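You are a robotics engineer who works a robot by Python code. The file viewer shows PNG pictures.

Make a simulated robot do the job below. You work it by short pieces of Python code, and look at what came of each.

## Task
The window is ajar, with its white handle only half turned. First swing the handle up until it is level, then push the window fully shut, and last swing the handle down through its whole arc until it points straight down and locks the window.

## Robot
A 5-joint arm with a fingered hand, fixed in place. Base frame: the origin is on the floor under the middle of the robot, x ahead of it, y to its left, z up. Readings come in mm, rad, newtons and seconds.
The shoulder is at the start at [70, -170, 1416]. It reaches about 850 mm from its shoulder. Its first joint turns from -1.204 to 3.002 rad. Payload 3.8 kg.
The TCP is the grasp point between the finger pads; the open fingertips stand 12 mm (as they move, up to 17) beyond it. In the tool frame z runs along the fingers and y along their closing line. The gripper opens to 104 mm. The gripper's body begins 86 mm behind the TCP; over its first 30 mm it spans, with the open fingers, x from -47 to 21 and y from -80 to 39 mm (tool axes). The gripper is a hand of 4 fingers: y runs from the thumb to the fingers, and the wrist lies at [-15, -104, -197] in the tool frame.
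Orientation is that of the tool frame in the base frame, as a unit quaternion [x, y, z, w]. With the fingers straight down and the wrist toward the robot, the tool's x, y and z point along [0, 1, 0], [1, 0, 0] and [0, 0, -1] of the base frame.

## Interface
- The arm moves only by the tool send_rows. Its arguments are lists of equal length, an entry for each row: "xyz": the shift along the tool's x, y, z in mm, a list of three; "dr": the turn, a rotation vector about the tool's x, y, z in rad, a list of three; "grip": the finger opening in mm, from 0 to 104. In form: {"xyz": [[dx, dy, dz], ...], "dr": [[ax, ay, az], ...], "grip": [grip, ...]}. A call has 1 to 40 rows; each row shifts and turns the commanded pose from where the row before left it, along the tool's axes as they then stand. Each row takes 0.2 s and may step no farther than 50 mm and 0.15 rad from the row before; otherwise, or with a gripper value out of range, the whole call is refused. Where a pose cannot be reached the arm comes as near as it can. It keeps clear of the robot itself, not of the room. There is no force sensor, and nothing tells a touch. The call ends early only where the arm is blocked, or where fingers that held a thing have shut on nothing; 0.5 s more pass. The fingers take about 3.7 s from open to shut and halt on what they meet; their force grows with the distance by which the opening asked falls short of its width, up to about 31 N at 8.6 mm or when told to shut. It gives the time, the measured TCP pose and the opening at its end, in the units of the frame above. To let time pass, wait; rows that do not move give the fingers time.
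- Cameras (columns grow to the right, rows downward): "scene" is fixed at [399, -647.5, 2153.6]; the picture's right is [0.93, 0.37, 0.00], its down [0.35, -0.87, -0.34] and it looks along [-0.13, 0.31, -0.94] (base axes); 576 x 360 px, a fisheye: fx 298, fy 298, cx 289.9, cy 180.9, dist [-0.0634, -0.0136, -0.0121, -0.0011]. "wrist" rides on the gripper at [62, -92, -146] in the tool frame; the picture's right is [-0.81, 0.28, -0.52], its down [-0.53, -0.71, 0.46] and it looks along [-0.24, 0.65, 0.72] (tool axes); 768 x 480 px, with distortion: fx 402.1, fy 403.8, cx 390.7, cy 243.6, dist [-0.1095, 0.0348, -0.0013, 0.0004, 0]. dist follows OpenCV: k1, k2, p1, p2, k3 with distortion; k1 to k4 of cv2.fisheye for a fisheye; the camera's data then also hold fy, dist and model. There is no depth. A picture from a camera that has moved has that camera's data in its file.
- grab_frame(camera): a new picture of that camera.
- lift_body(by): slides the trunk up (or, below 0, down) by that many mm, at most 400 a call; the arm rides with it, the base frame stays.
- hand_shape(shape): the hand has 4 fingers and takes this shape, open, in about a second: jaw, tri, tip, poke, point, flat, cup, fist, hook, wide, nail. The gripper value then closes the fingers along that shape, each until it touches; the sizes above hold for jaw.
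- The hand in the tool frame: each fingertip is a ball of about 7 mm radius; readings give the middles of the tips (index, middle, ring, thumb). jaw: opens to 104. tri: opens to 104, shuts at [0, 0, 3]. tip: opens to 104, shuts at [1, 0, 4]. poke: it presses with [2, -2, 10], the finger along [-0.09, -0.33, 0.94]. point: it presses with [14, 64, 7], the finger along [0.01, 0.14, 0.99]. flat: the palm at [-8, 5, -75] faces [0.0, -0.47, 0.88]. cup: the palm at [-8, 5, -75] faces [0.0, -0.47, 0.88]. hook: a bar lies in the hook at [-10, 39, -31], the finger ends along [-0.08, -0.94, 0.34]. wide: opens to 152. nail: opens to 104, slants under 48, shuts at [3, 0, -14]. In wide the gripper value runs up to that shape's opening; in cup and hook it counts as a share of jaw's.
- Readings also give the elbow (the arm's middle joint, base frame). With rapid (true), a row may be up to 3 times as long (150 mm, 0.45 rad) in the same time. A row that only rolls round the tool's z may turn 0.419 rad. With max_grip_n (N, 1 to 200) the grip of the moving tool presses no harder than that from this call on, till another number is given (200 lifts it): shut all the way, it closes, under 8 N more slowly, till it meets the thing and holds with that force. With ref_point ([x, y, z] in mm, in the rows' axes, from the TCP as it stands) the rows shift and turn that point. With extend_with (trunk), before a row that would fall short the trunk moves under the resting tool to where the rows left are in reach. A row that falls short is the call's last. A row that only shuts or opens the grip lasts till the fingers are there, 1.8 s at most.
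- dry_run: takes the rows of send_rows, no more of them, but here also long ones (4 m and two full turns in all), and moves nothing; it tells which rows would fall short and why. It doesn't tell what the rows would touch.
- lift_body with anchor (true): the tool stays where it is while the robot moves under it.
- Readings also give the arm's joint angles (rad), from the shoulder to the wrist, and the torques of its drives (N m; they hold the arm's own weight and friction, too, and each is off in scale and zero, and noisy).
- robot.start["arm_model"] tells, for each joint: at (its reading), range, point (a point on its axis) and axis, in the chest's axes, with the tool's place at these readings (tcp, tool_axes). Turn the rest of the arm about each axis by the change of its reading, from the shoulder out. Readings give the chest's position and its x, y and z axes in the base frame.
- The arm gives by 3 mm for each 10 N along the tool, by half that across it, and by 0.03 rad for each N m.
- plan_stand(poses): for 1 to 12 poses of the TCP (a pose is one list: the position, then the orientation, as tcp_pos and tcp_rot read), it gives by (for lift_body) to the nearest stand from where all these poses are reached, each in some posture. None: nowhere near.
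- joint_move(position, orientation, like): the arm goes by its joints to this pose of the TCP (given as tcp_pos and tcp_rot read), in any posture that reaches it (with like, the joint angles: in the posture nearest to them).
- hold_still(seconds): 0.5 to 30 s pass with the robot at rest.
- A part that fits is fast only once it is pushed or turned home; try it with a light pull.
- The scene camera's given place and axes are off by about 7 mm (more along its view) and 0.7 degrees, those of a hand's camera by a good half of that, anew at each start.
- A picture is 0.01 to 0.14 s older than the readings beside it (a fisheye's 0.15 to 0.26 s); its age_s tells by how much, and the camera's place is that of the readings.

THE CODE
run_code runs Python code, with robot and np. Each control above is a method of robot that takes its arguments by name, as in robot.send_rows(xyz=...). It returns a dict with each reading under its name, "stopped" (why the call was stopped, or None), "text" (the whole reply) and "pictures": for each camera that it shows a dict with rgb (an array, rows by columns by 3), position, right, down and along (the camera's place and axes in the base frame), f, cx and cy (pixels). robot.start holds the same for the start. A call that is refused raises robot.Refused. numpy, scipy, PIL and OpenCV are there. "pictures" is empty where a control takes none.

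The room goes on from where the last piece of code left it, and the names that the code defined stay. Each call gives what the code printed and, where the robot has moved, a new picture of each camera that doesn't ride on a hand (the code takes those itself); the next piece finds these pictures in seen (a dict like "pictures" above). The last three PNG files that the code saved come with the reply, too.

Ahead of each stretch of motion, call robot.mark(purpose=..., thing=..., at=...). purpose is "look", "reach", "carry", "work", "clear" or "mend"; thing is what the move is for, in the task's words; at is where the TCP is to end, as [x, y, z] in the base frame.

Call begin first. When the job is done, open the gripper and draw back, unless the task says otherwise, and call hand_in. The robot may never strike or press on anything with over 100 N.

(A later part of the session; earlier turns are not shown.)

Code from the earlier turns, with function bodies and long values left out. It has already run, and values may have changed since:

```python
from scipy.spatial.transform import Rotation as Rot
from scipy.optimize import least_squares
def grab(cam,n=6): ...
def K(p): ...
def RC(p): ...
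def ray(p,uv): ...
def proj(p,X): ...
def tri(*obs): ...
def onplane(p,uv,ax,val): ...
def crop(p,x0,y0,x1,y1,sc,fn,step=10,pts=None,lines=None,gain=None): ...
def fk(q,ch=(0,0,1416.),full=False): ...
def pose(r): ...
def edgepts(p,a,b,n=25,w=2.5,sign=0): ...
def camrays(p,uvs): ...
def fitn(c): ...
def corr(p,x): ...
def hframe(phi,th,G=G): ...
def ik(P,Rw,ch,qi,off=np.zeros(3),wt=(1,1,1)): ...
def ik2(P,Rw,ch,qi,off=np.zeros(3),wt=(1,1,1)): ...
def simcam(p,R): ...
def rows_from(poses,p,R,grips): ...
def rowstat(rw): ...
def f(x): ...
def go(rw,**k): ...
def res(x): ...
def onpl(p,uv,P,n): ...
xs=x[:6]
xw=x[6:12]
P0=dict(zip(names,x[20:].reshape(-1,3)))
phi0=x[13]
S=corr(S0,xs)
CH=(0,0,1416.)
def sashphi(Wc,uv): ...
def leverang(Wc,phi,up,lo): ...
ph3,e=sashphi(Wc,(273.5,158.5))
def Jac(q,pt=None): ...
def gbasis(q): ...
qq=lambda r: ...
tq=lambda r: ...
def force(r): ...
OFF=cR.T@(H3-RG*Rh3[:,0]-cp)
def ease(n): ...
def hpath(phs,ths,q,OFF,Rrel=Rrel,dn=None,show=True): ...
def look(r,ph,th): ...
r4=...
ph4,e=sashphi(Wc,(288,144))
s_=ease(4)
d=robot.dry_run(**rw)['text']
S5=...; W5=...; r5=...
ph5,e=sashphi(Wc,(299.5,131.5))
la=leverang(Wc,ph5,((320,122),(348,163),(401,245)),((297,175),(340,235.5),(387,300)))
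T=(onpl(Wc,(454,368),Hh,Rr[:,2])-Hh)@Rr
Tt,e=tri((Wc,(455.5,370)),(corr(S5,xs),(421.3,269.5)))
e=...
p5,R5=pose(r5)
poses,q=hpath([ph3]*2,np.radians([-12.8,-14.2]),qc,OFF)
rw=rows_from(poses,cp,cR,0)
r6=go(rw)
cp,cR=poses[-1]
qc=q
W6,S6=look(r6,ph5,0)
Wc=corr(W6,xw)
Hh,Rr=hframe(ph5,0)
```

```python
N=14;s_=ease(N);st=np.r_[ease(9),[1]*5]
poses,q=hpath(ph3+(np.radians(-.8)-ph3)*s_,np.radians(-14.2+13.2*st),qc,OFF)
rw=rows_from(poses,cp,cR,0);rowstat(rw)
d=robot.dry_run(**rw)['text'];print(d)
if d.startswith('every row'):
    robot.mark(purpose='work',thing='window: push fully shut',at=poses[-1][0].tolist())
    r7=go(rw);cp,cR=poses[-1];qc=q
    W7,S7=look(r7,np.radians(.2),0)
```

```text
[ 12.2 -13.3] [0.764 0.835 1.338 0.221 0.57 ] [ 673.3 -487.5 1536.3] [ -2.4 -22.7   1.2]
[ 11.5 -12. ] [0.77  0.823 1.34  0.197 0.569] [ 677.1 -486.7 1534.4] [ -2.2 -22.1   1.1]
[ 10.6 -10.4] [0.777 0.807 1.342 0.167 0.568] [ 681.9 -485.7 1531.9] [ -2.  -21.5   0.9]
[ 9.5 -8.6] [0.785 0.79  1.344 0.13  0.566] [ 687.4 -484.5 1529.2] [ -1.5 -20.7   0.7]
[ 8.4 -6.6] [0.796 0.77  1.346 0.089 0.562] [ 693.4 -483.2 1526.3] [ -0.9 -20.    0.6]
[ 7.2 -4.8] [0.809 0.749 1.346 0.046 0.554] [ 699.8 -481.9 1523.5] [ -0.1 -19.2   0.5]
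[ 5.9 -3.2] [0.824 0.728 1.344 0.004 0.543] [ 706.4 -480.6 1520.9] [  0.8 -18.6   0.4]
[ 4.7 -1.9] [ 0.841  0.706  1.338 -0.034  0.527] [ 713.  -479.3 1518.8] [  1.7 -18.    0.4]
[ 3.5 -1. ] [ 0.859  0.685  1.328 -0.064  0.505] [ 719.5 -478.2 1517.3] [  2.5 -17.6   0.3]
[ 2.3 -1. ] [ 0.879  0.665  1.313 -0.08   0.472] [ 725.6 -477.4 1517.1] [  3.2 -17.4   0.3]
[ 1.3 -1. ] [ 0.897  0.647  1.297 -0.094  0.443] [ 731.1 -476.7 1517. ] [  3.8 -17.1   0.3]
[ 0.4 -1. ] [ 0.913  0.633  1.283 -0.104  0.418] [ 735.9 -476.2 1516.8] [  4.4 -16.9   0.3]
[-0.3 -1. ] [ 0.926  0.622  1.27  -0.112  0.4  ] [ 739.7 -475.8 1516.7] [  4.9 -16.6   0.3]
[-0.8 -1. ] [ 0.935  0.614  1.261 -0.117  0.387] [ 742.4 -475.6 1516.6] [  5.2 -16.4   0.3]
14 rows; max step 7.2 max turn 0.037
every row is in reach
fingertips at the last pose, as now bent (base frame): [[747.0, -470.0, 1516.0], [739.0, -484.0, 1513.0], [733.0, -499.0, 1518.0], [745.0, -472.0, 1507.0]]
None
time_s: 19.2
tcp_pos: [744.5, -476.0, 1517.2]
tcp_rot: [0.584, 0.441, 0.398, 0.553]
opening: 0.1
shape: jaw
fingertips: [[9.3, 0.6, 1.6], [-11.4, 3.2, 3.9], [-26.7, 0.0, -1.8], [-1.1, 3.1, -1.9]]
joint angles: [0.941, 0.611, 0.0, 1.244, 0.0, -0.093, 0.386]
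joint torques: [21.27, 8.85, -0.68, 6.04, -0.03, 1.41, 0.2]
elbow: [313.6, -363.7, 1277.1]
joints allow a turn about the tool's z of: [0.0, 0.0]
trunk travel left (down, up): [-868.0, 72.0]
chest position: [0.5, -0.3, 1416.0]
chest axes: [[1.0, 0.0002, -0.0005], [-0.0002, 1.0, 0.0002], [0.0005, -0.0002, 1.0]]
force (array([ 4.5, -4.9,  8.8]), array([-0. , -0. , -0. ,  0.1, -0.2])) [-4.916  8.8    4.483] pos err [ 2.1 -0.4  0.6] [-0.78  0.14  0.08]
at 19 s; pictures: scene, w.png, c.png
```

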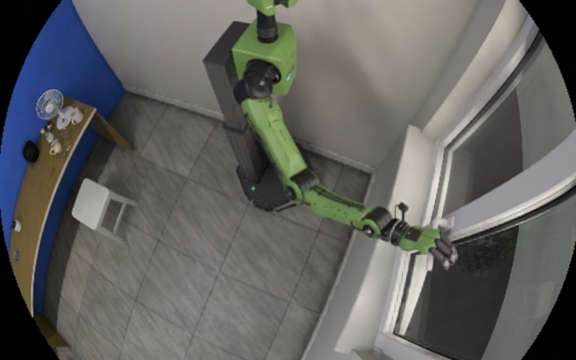

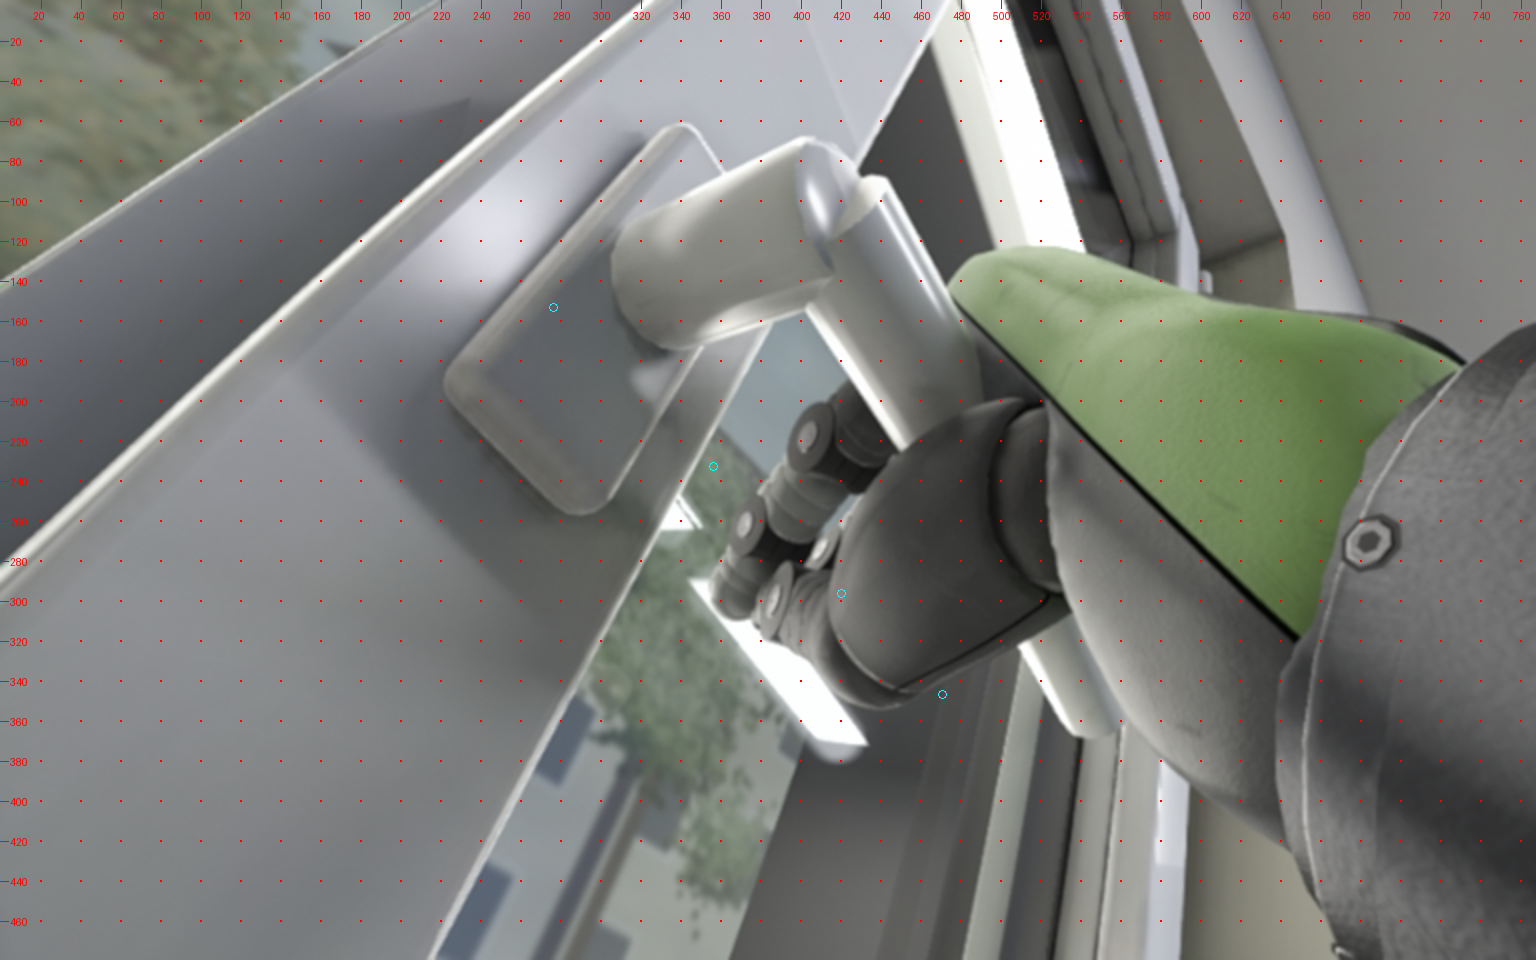

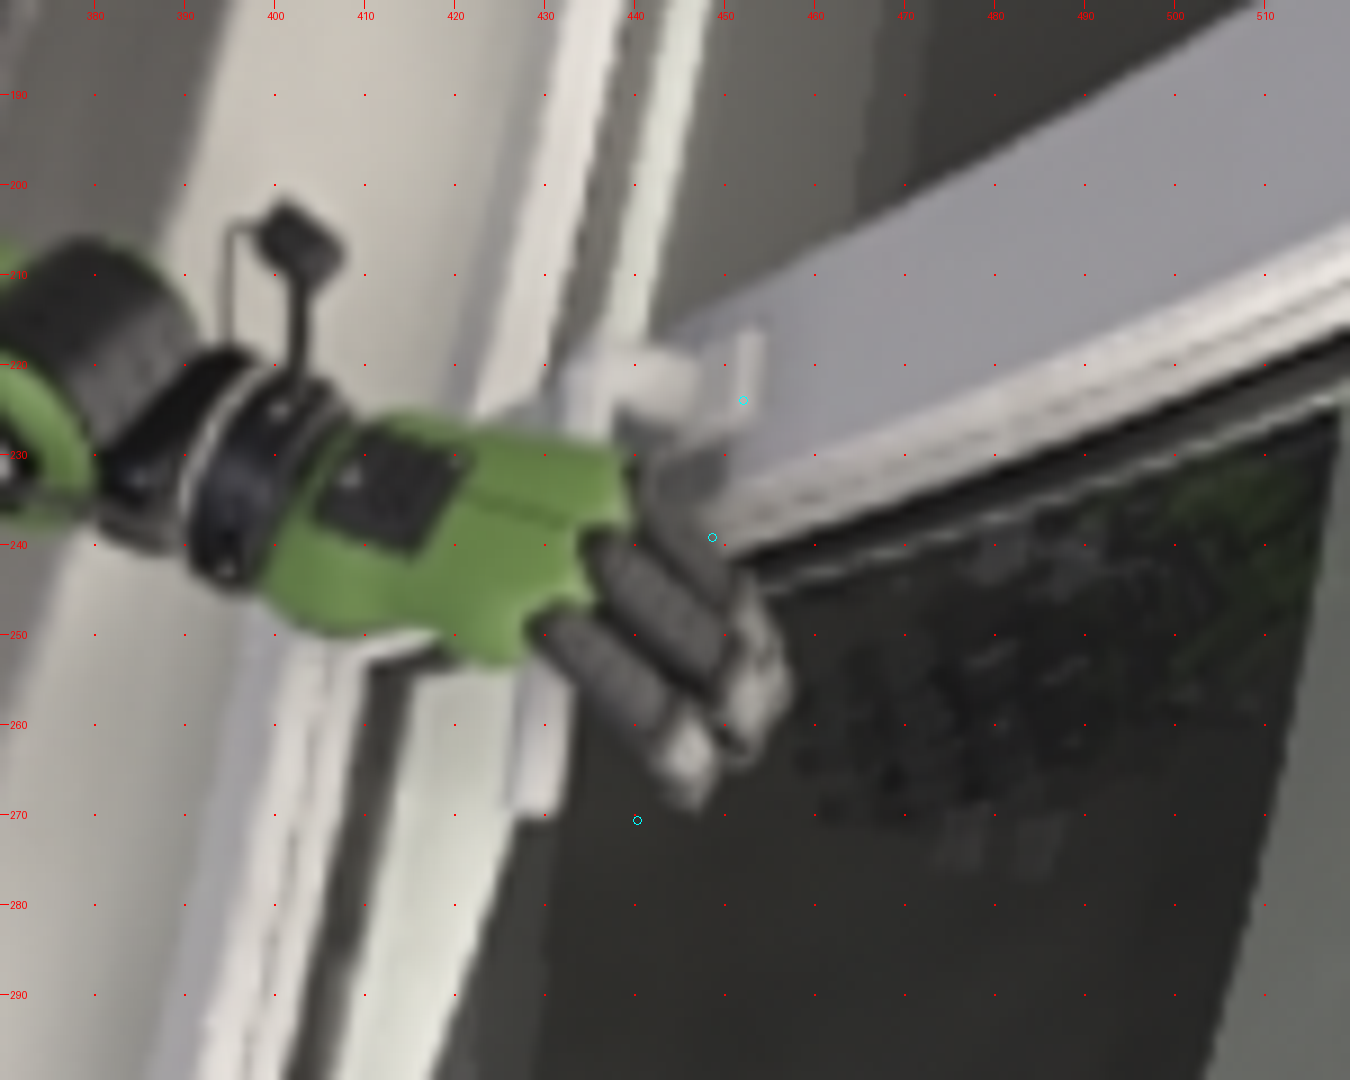

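```python
Wc=corr(W7,xw);ph7,e=sashphi(Wc,(416,103));print(np.degrees(ph7),e, np.degrees(sashphi(corr(S7,xs),(434.5,221.3))[0]))
Hh,Rr=hframe(ph7,0)
Tt,e=tri((Wc,(547,357)),(corr(S7,xs),(429,269.5)));print('tip',Tt,e,(Tt-Hh)@Rr)
p7,R7=pose(r7)
for r_ in[0,60,78,100,120]:print(r_,R7.T@(Hh-r_*Rr[:,0]-p7))
print('tips',(np.array(r7['fingertips'])@R7.T+p7-Hh)@Rr)
# glass plane from the lever tip's mirror image
def glass(Sc,tip,ph,uv):
    Hh,Rr=hframe(ph,0);s=least_squares(lambda a:proj(Sc,tip+2*a[0]*Rr[:,2])[0]-uv,[70.]);return s.x[0]+(tip-Hh)@Rr[:,2],s.fun
print(glass(S,P0['tip'],phi0,(456.5,259)),glass(S,P0['tip'],phi0,(465,260)),glass(S,Tt,ph7,(476.5,276)),glass(S,Tt,ph7,(484.5,276.5)))
crop(corr(S7,xs),420,225,500,290,14,'c.png',5,gain=(10,140))
crop(Wc,300,180,480,390,5,'w.png',10)
```

```text
7.860222535405052 [-1.232 -4.226] 7.741827795995102
tip [ 689.671 -521.416 1515.562] [1.7, 1.7] [-119.33    -2.238    2.882]
0 [ 47.403  -4.886 -91.91 ]
60 [ -6.976  -4.32  -66.561]
78 [-23.29   -4.151 -58.957]
100 [-43.229  -3.943 -49.662]
120 [-61.356  -3.755 -41.213]
tips [[ -74.092   -0.329   68.822]
 [ -93.849    2.574   62.358]
 [-105.277    0.14    50.514]
 [ -82.062    2.652   61.457]]
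(np.float64(80.39102288520041), array([-0.062,  0.923])) (np.float64(96.57204378009888), array([-0.028,  0.464])) (np.float64(80.95218113310737), array([-0.057,  0.489])) (np.float64(96.37561637392079), array([-0.095,  0.88 ]))
at 19 s; pictures: c.png, w.png
```

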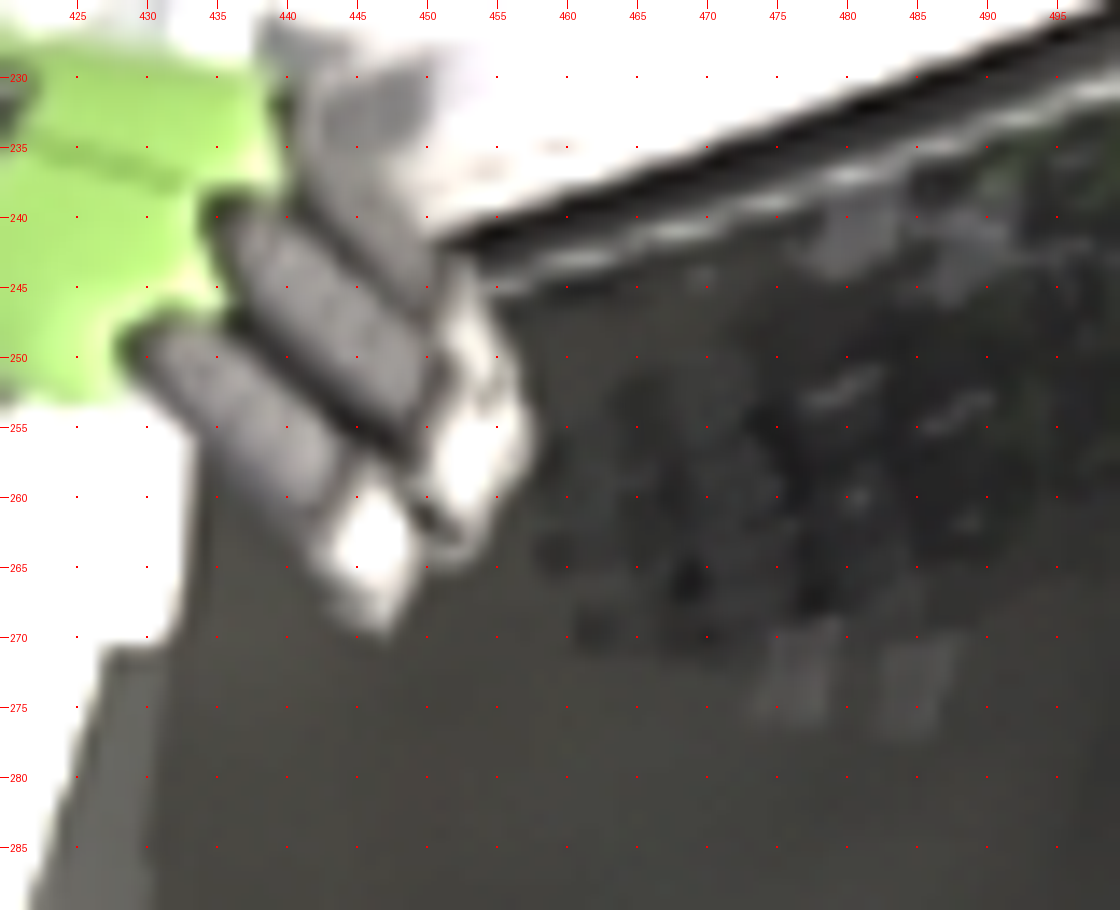

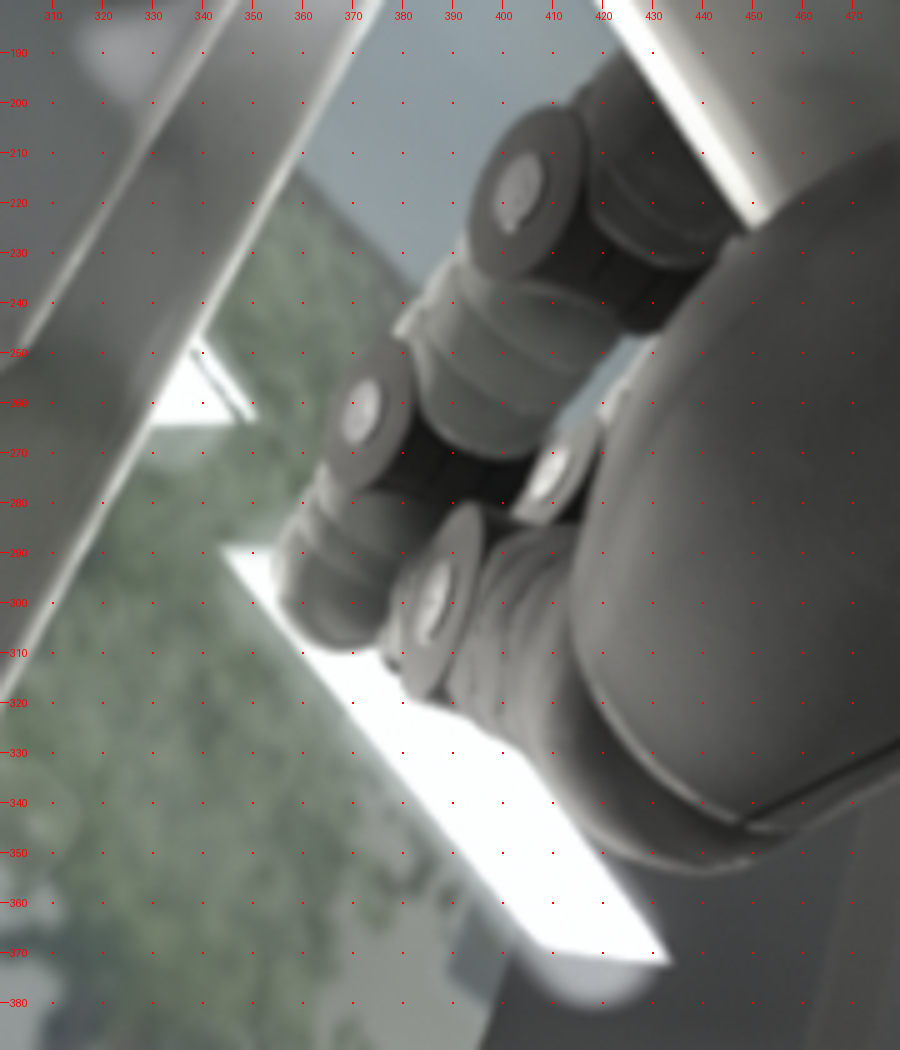

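```python
Hh,Rr=hframe(ph7,0);RG=50.;OFF2=cR.T@(Hh-RG*Rr[:,0]-cp);print(OFF2)
rv0=Rot.from_matrix(Rr.T@cR).as_rotvec();print(np.degrees(rv0))
N=11;s_=ease(N);poses=[];q=qc;tp=np.array(r7['fingertips'])
for s in s_:
    ph=ph7+(np.radians(-1.5)-ph7)*s
    rv=rv0+(np.radians([10,-25,1])-rv0)*s
    ps,q=hpath([ph],[0],q,OFF2,Rot.from_rotvec(rv).as_matrix());poses+=ps
    Hh,Rr=hframe(ph,0);print('   index',((tp@ps[0][1].T+ps[0][0]-Hh)@Rr)[0].round(1),'lever at 85',(ps[0][1].T@(Hh-85*Rr[:,0]-ps[0][0])).round(1))
rw=rows_from(poses,cp,cR,0);rowstat(rw)
d=robot.dry_run(**rw)['text'];print(d)
```

```text
[  2.137  -4.598 -68.684]
[  5.097 -25.144  -0.314]
[7.4 0. ] [ 0.943  0.607  1.253 -0.125  0.375] [ 745.  -475.3 1516.1] [  5.5 -25.   -0.3]
   index [-73.2  -1.5  66.9] lever at 85 [-29.6  -4.  -53.9]
[6.7 0. ] [ 0.956  0.596  1.241 -0.135  0.358] [ 748.9 -474.8 1515.4] [  6.1 -24.7  -0.2]
   index [-72.9  -2.2  67. ] lever at 85 [-29.7  -3.9 -54.1]
[5.8 0. ] [ 0.971  0.583  1.225 -0.147  0.337] [ 753.7 -474.2 1514.4] [  6.9 -24.3  -0.1]
   index [-72.5  -3.2  67.1] lever at 85 [-29.8  -3.8 -54.3]
[4.8 0. ] [ 0.989  0.569  1.205 -0.159  0.315] [ 759.3 -473.5 1513.4] [  7.8 -23.8  -0. ]
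   index [-71.9  -4.3  67.2] lever at 85 [-29.9  -3.6 -54.6]
[3.7 0. ] [ 1.009  0.554  1.181 -0.17   0.291] [ 765.3 -472.8 1512.2] [  8.7 -23.2   0.1]
   index [-71.2  -5.5  67.4] lever at 85 [-30.   -3.5 -54.9]
[2.6 0. ] [ 1.03   0.539  1.155 -0.179  0.269] [ 771.5 -472.2 1511.1] [  9.7 -22.6   0.2]
   index [-70.4  -6.6  67.5] lever at 85 [-30.2  -3.4 -55.3]
[1.5 0. ] [ 1.051  0.525  1.126 -0.186  0.248] [ 777.6 -471.6 1510.1] [ 10.6 -21.8   0.2]
   index [-69.5  -7.7  67.7] lever at 85 [-30.4  -3.3 -55.8]
[0.5 0. ] [ 1.071  0.513  1.098 -0.189  0.229] [ 783.3 -471.1 1509.1] [ 11.3 -21.1   0.2]
   index [-68.6  -8.7  67.8] lever at 85 [-30.5  -3.2 -56.2]
[-0.3  0. ] [ 1.089  0.503  1.071 -0.19   0.214] [ 788.3 -470.7 1508.4] [ 12.  -20.4   0.3]
   index [-67.8  -9.5  67.9] lever at 85 [-30.7  -3.2 -56.6]
[-1.  0.] [ 1.104  0.495  1.048 -0.189  0.202] [ 792.3 -470.4 1507.8] [ 12.5 -19.9   0.3]
   index [-67.2 -10.1  68. ] lever at 85 [-30.8  -3.1 -56.9]
[-1.5  0. ] [ 1.114  0.489  1.032 -0.187  0.194] [ 795.  -470.3 1507.4] [ 12.8 -19.5   0.3]
   index [-66.7 -10.5  68. ] lever at 85 [-30.9  -3.1 -57.1]
11 rows; max step 6.3 max turn 0.019
every row is in reach
fingertips at the last pose, as now bent (base frame): [[801.0, -461.0, 1508.0], [795.0, -480.0, 1510.0], [784.0, -494.0, 1509.0], [795.0, -468.0, 1511.0]]
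at 19 s; pictures: scene
```

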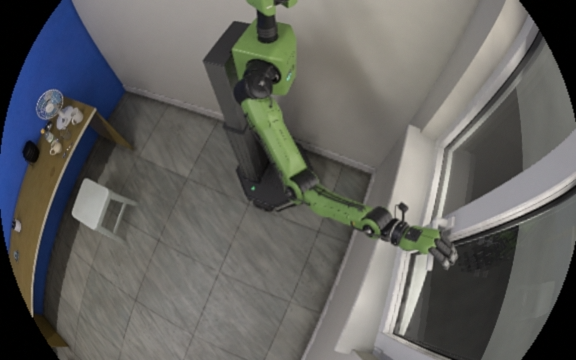

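```python
robot.mark(purpose='work',thing='window: push fully shut',at=poses[-1][0].tolist())
r8=go(rw);cp,cR=poses[-1];qc=q
W8,S8=look(r8,np.radians(.2),0)
```

```text
None
time_s: 21.7
tcp_pos: [786.8, -476.4, 1508.5]
tcp_rot: [0.627, 0.447, 0.352, 0.532]
opening: 0.1
shape: jaw
fingertips: [[6.2, -1.3, 2.4], [-8.4, 5.2, 3.6], [-26.4, -4.2, -3.3], [-2.3, 3.4, -1.0]]
joint angles: [1.1, 0.499, 0.0, 1.037, 0.0, -0.147, 0.206]
joint torques: [22.2, -0.03, -0.25, 7.1, 0.0, 1.8, 0.34]
elbow: [347.7, -332.4, 1305.8]
joints allow a turn about the tool's z of: [0.0, 0.0]
trunk travel left (down, up): [-868.0, 72.0]
chest position: [-2.2, -3.5, 1416.2]
chest axes: [[1.0, -0.0017, 0.0021], [0.0017, 1.0, 0.0025], [-0.0021, -0.0025, 1.0]]
force (array([13.2,  3. ,  8.1]), array([-0. ,  0. , -0.1,  0.2, -0.1])) [ 2.954  8.1   13.21 ] pos err [-8.2 -6.1  1.1] [-1.86  0.21 -0.14]
at 22 s; pictures: scene, w.png, c.png
```

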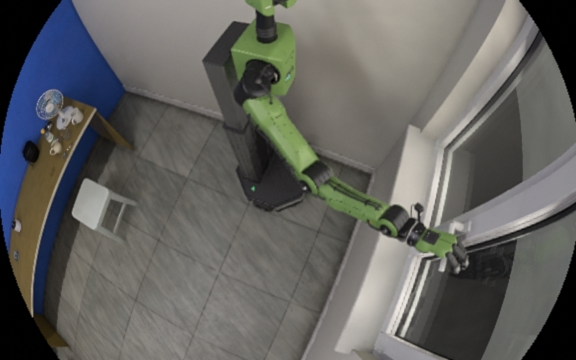

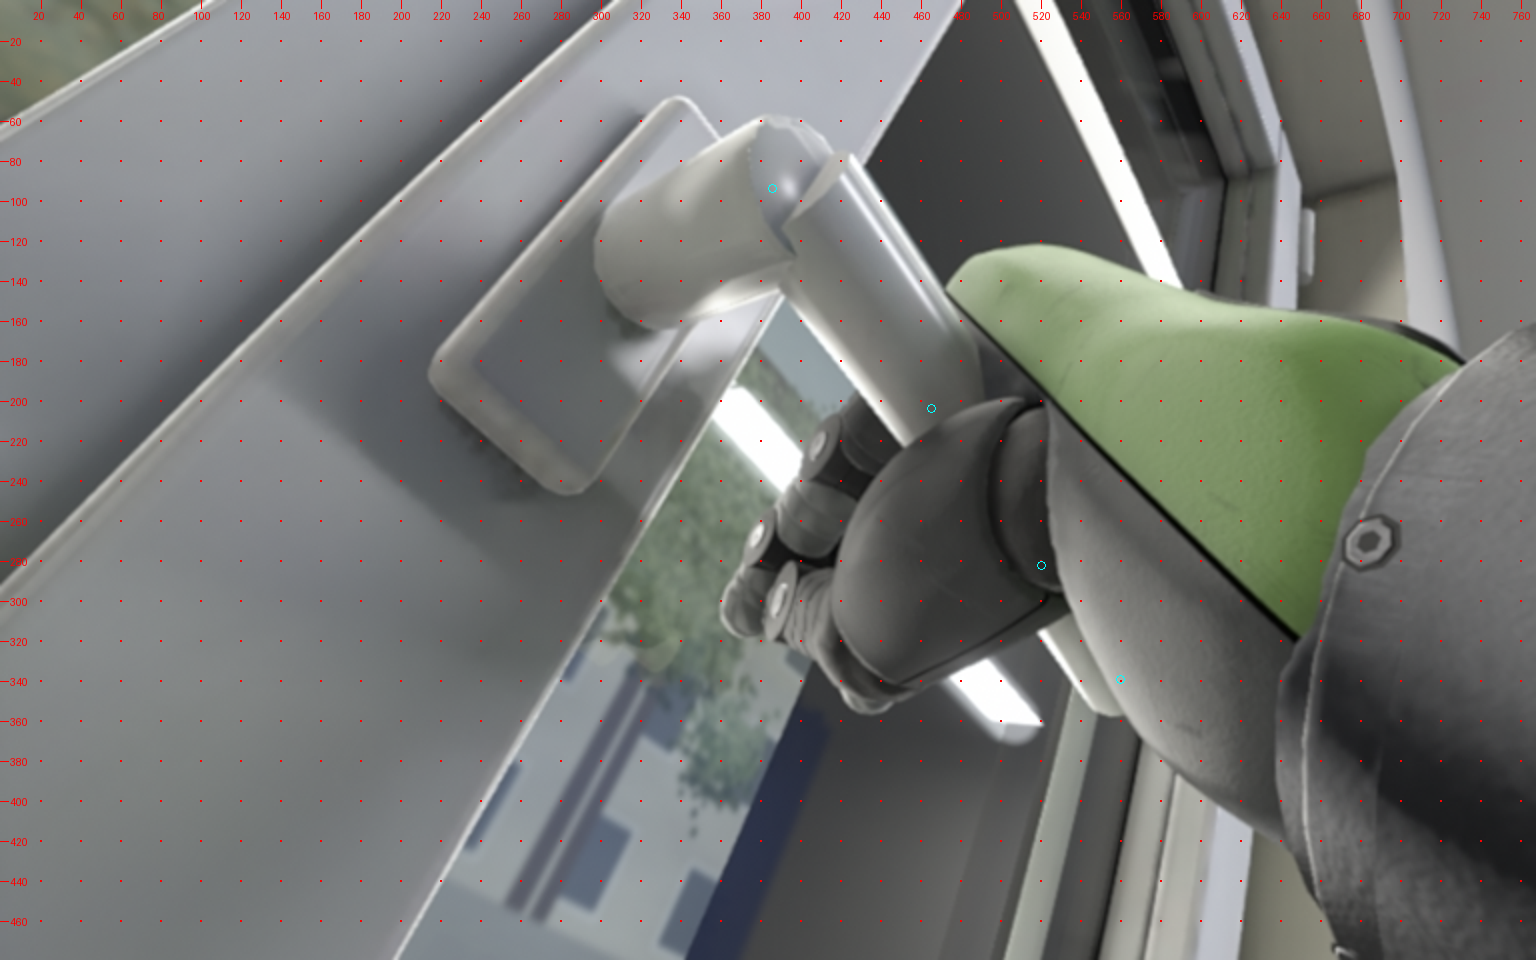

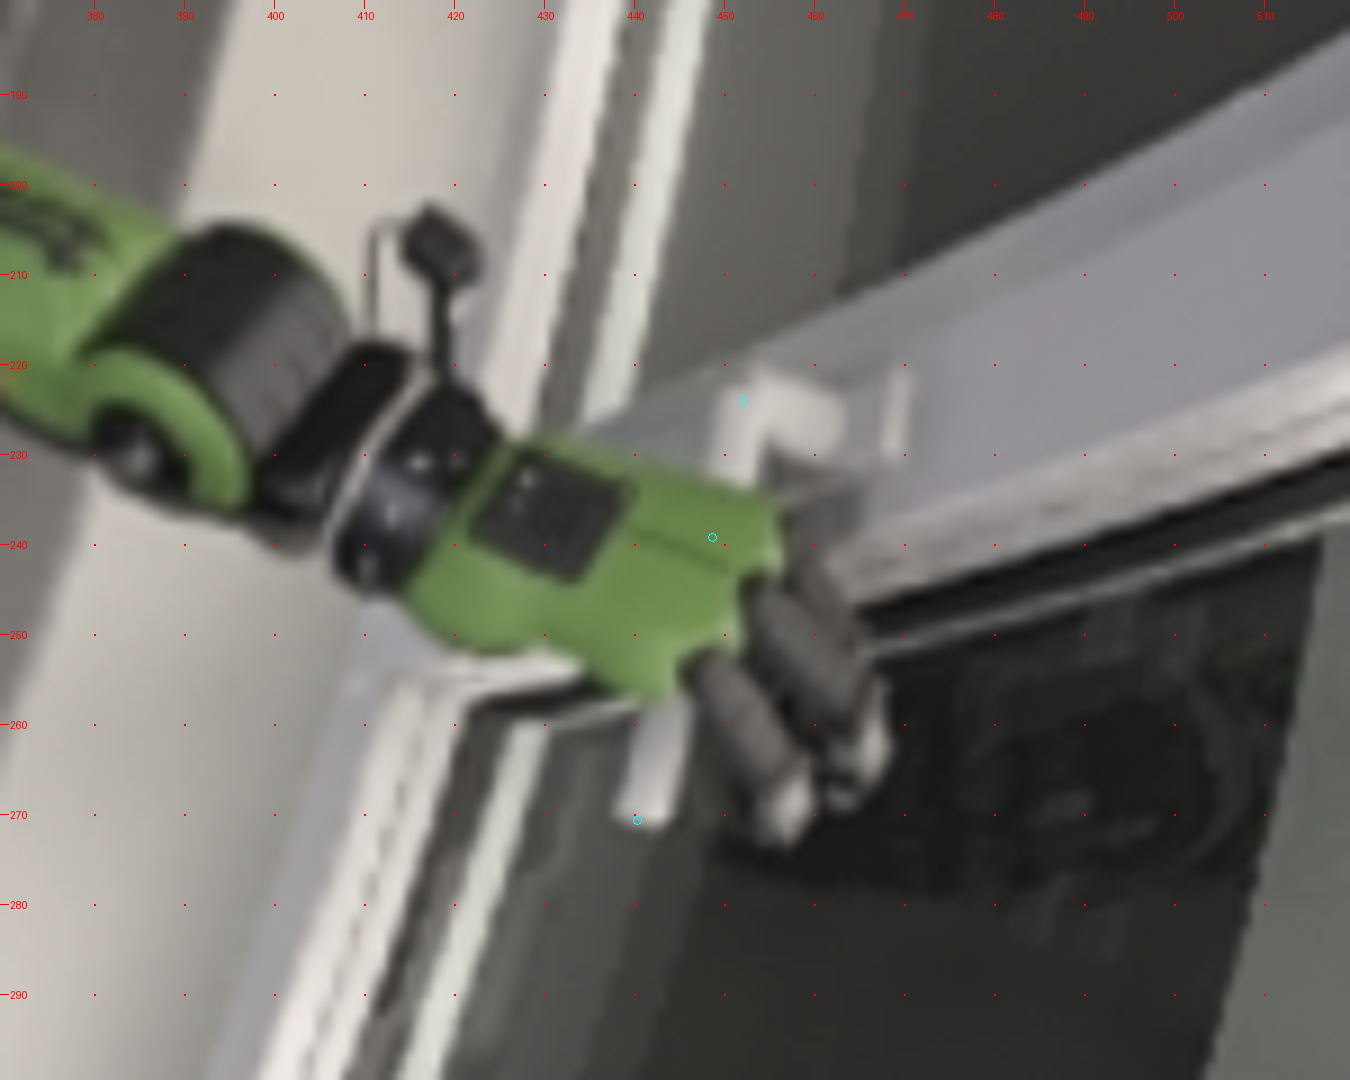

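```python
Wc=corr(W8,xw);Sc=corr(S8,xs);ph8,e=sashphi(Wc,(395,92));print(np.degrees(ph8),e, np.degrees(sashphi(Sc,(451.3,224.3))[0]))
def hdir(p,a,b,w=1.8):
    e=edgepts(p,a,b,n=40,w=w);n_,cr,sd=fitn(camrays(p,e));nw=RC(p)@n_;d=np.cross(nw,[0,0,1]);d*=np.sign(d[1]);return round(float(np.degrees(np.arctan2(-d[0],d[1]))),2),len(cr),round(float(sd*p['f']),2)
print('fixed',hdir(Sc,(442.5,152),(429.5,222)),hdir(Sc,(447.5,153),(435,222)),hdir(Sc,(451.5,154),(440,222)))
print('sash',hdir(Sc,(421,261),(397,330)),hdir(Sc,(426,262),(402,330)),hdir(Sc,(430,263),(406,330)))
Hh,Rr=hframe(ph8,0);p8,R8=pose(r8)
for r_ in[0,50,78,100,120]:print(r_,R8.T@(Hh-r_*Rr[:,0]-p8))
print('tips',(np.array(r8['fingertips'])@R8.T+p8-Hh)@Rr)
print(leverang(Wc,ph8,((426,78),(472,143)),((391,147),(451,221))))
crop(Sc,350,130,480,360,5,'c.png',10)
```

```text
0.33593609740104646 [-0.741 -2.163] 0.20879343874771755
fixed (0.25, 40, 0.08) (0.1, 40, 0.07) (0.09, 40, 0.09)
sash (0.11, 40, 0.1) (-0.07, 40, 0.12) (0.2, 39, 0.11)
0 [ 52.794  -5.88  -90.733]
50 [  6.138  -4.115 -72.84 ]
78 [-19.989  -3.127 -62.82 ]
100 [-40.517  -2.35  -54.947]
120 [-59.179  -1.644 -47.789]
tips [[ -76.967  -11.235   69.394]
 [ -91.249   -4.576   66.473]
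 [-105.244  -11.907   51.969]
 [ -83.847   -5.697   64.113]]
(np.float64(-2.91), [[-3.9, 16.2], [-1.9, -11.2]])
at 22 s; pictures: c.png
```

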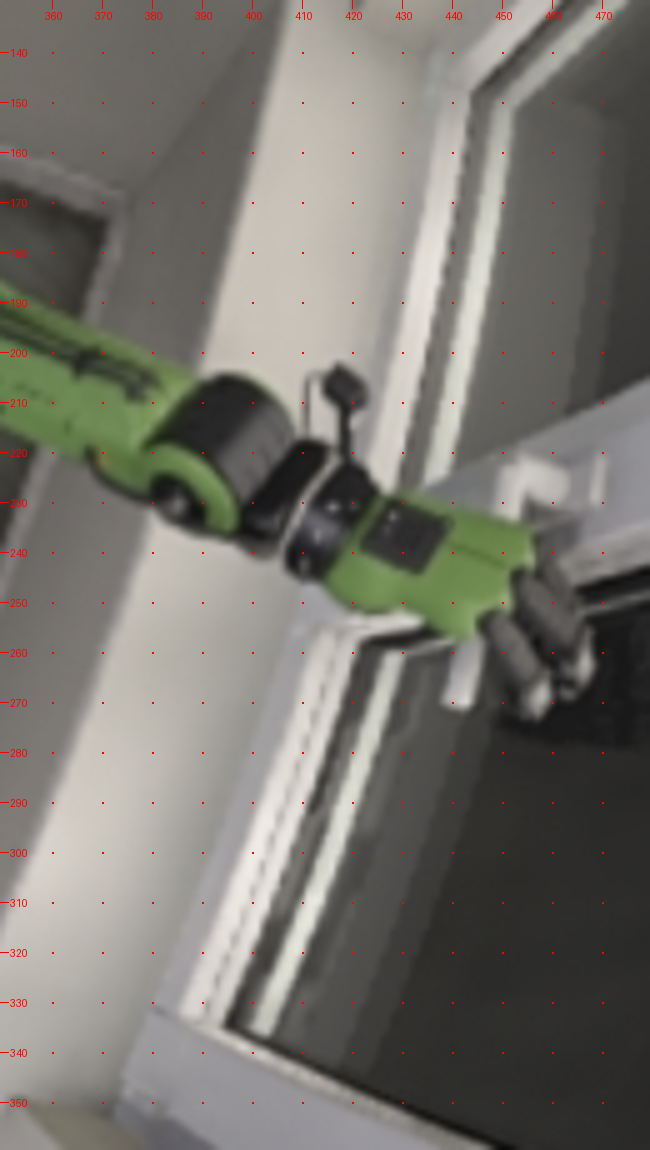

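```python
phc=np.radians(.25);Hc,Rc0=hframe(phc,0)
print('stile inner edge',[((onpl(Wc,uv,Hc+45.3*Rc0[:,2],Rc0[:,2])-Hc)@Rc0).round(1) for uv in[(199,478),(300,301),(432,82)]],'outer',((onpl(Wc,(140,153),Hc+45.3*Rc0[:,2],Rc0[:,2])-Hc)@Rc0).round(1))
a0=(cp+cR@OFF2-Hc)@Rc0;rv0=Rot.from_matrix(Rc0.T@cR).as_rotvec();print(a0,np.degrees(rv0))
def lpath(ths,As,rvs,q,off):
    ps=[]
    for th,a,rv in zip(ths,As,rvs):
        _,Rr=hframe(phc,th);q,e=ik2(Hc+Rr@a,Rr@Rot.from_rotvec(rv).as_matrix(),CH,q,off,(.7,1,1.5));P,Q_=fk(q);ps.append((P,Q_))
        print(round(np.degrees(th),1),q,P.round(),np.degrees(Rot.from_matrix(Rr.T@Q_).as_rotvec()).round(1),'index,thumb IP',((np.array([[6,-1,2],[0,-8,-22]])@Q_.T+P-Hc)@Rc0).round().tolist())
    return ps,q
N=12;s_=ease(N);ramp=np.r_[ease(5),[1]*7];ths=np.radians(30)*np.r_[0,0,ease(10)]
As=a0+np.outer(ramp,[-4,-22,-1])
poses,q=lpath(ths,As,rv0+np.outer(s_,np.radians([13,-17,0])-rv0),qc,OFF2)
rw=rows_from(poses,cp,cR,0);rowstat(rw)
d=robot.dry_run(**rw)['text'];print(d)
```

```text
stile inner edge [array([-33.9, -94.1,  45.3]), array([-33.4, -38.6,  45.3]), array([-33.8,  85.7,  45.3])] outer [ 27.8 -35.6  45.3]
[-48.971   0.002  10.383] [ 12.777 -21.25    0.478]
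0.0 [ 1.108  0.491  1.032 -0.18   0.198] [ 795. -471. 1504.] [ 12.7 -21.2   0.5] index,thumb IP [[-71.0, -15.0, 77.0], [-68.0, -17.0, 51.0]]
0.0 [ 1.097  0.494  1.031 -0.169  0.205] [ 795. -472. 1499.] [ 12.7 -21.    0.5] index,thumb IP [[-72.0, -20.0, 76.0], [-69.0, -21.0, 51.0]]
1.7 [ 1.082  0.496  1.039 -0.177  0.241] [ 795. -471. 1491.] [ 12.9 -20.3   0.4] index,thumb IP [[-71.0, -28.0, 76.0], [-69.0, -29.0, 51.0]]
4.3 [ 1.067  0.498  1.052 -0.198  0.291] [ 795. -469. 1482.] [ 13.4 -19.4   0.3] index,thumb IP [[-70.0, -37.0, 76.0], [-67.0, -38.0, 51.0]]
7.5 [ 1.054  0.497  1.069 -0.233  0.35 ] [ 795. -466. 1474.] [ 14.  -18.4   0.2] index,thumb IP [[-66.0, -45.0, 76.0], [-64.0, -45.0, 51.0]]
11.1 [ 1.047  0.494  1.088 -0.279  0.412] [ 795. -462. 1469.] [ 14.8 -17.5   0.2] index,thumb IP [[-62.0, -49.0, 77.0], [-60.0, -50.0, 51.0]]
15.0 [ 1.041  0.49   1.107 -0.327  0.476] [ 795. -457. 1464.] [ 15.5 -16.7   0.2] index,thumb IP [[-57.0, -54.0, 77.0], [-56.0, -54.0, 51.0]]
18.9 [ 1.036  0.486  1.126 -0.374  0.54 ] [ 795. -453. 1459.] [ 16.3 -16.    0.2] index,thumb IP [[-53.0, -58.0, 77.0], [-52.0, -58.0, 51.0]]
22.5 [ 1.032  0.482  1.142 -0.418  0.599] [ 795. -448. 1455.] [ 16.9 -15.5   0.2] index,thumb IP [[-48.0, -62.0, 77.0], [-47.0, -61.0, 51.0]]
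25.7 [ 1.029  0.477  1.156 -0.454  0.651] [ 795. -444. 1452.] [ 17.5 -15.2   0.2] index,thumb IP [[-44.0, -65.0, 76.0], [-43.0, -64.0, 51.0]]
28.3 [ 1.027  0.473  1.166 -0.483  0.692] [ 795. -440. 1450.] [ 17.8 -14.9   0.3] index,thumb IP [[-40.0, -67.0, 76.0], [-40.0, -66.0, 51.0]]
30.0 [ 1.025  0.471  1.173 -0.501  0.719] [ 795. -438. 1448.] [ 18.1 -14.7   0.3] index,thumb IP [[-38.0, -69.0, 76.0], [-38.0, -67.0, 51.0]]
12 rows; max step 9.1 max turn 0.074
every row is in reach
fingertips at the last pose, as now bent (base frame): [[799.0, -431.0, 1450.0], [799.0, -447.0, 1447.0], [785.0, -457.0, 1433.0], [796.0, -440.0, 1450.0]]
at 22 s; pictures: scene
```

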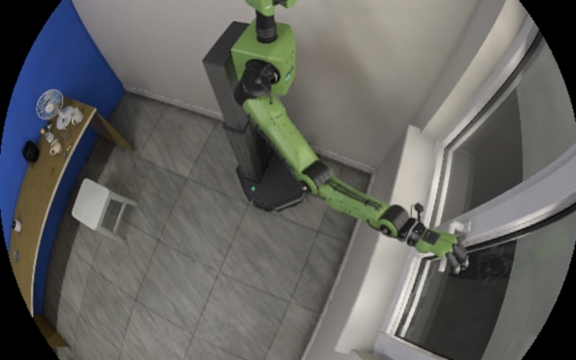

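```python
As=a0+np.outer(ramp,[0,-22,-1])+np.outer(s_,[-15,0,0])
poses,q=lpath(ths,As,rv0+np.outer(s_,np.radians([13,-17,0])-rv0),qc,OFF2)
rw=rows_from(poses,cp,cR,0);rowstat(rw)
d=robot.dry_run(**rw)['text'];print(d)
if d.startswith('every row'):
    robot.mark(purpose='work',thing='white window handle: swing down to lock',at=poses[-1][0].tolist())
    r9=go(rw);cp,cR=poses[-1];qc=q
    W9,S9=look(r9,phc,np.radians(30))
```

```text
0.0 [ 1.108  0.491  1.032 -0.18   0.198] [ 795. -471. 1504.] [ 12.7 -21.2   0.5] index,thumb IP [[-71.0, -15.0, 77.0], [-68.0, -17.0, 51.0]]
0.0 [ 1.097  0.494  1.031 -0.168  0.205] [ 795. -472. 1499.] [ 12.7 -21.    0.5] index,thumb IP [[-72.0, -20.0, 76.0], [-69.0, -21.0, 51.0]]
1.7 [ 1.083  0.497  1.037 -0.176  0.241] [ 795. -471. 1491.] [ 12.9 -20.3   0.4] index,thumb IP [[-72.0, -28.0, 76.0], [-69.0, -29.0, 51.0]]
4.3 [ 1.068  0.499  1.049 -0.196  0.292] [ 795. -470. 1482.] [ 13.3 -19.4   0.3] index,thumb IP [[-71.0, -37.0, 76.0], [-68.0, -38.0, 51.0]]
7.5 [ 1.056  0.499  1.063 -0.227  0.351] [ 795. -468. 1474.] [ 13.9 -18.5   0.2] index,thumb IP [[-68.0, -45.0, 76.0], [-66.0, -45.0, 51.0]]
11.1 [ 1.05   0.498  1.077 -0.268  0.413] [ 795. -466. 1469.] [ 14.6 -17.6   0.2] index,thumb IP [[-66.0, -50.0, 77.0], [-64.0, -50.0, 51.0]]
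15.0 [ 1.044  0.496  1.092 -0.311  0.479] [ 795. -463. 1463.] [ 15.3 -16.9   0.2] index,thumb IP [[-63.0, -55.0, 77.0], [-61.0, -55.0, 51.0]]
18.9 [ 1.038  0.494  1.107 -0.354  0.543] [ 795. -459. 1457.] [ 16.  -16.3   0.2] index,thumb IP [[-59.0, -60.0, 77.0], [-58.0, -60.0, 51.0]]
22.5 [ 1.032  0.491  1.12  -0.393  0.604] [ 795. -456. 1452.] [ 16.6 -15.8   0.2] index,thumb IP [[-56.0, -65.0, 77.0], [-55.0, -64.0, 51.0]]
25.7 [ 1.028  0.488  1.132 -0.427  0.657] [ 795. -453. 1448.] [ 17.  -15.4   0.2] index,thumb IP [[-53.0, -69.0, 77.0], [-52.0, -68.0, 51.0]]
28.3 [ 1.024  0.485  1.141 -0.452  0.699] [ 795. -450. 1445.] [ 17.4 -15.2   0.2] index,thumb IP [[-50.0, -72.0, 76.0], [-50.0, -71.0, 51.0]]
30.0 [ 1.022  0.484  1.147 -0.469  0.727] [ 795. -448. 1443.] [ 17.6 -15.    0.2] index,thumb IP [[-48.0, -74.0, 76.0], [-48.0, -73.0, 51.0]]
12 rows; max step 9.1 max turn 0.073
every row is in reach
fingertips at the last pose, as now bent (base frame): [[799.0, -441.0, 1444.0], [799.0, -457.0, 1442.0], [785.0, -467.0, 1428.0], [796.0, -450.0, 1445.0]]
stopped in row 9: the arm was blocked; the commanded pose is now the measured one
time_s: 23.8
tcp_pos: [783.6, -439.8, 1482.5]
tcp_rot: [0.695, 0.441, 0.42, 0.383]
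opening: 0.1
shape: jaw
fingertips: [[6.5, 1.6, 4.0], [-12.2, 4.3, 3.8], [-26.7, 6.7, 0.0], [-2.0, 1.3, -1.8]]
joint angles: [1.044, 0.454, 0.0, 1.236, 0.0, -0.482, 0.475]
joint torques: [13.78, -5.04, -0.5, 3.09, -0.04, 0.47, -0.05]
elbow: [347.6, -317.3, 1286.3]
joints allow a turn about the tool's z of: [0.0, 0.0]
trunk travel left (down, up): [-869.0, 71.0]
chest position: [-4.8, -16.1, 1416.9]
chest axes: [[1.0, 0.0009, 0.0038], [-0.001, 0.9999, 0.0121], [-0.0038, -0.0121, 0.9999]]
stopped in row 9: the arm was blocked; the commanded pose is now the measured one
force (array([10.7, 10.9, -4.3]), array([-0. ,  0. , -0. ,  0.1,  0.3])) [ 7.249 -9.151 10.747] pos err [-11.7   8.1  39.5] [ -3.86  -4.29 -11.95]
at 24 s; pictures: scene, w.png, c.png
```

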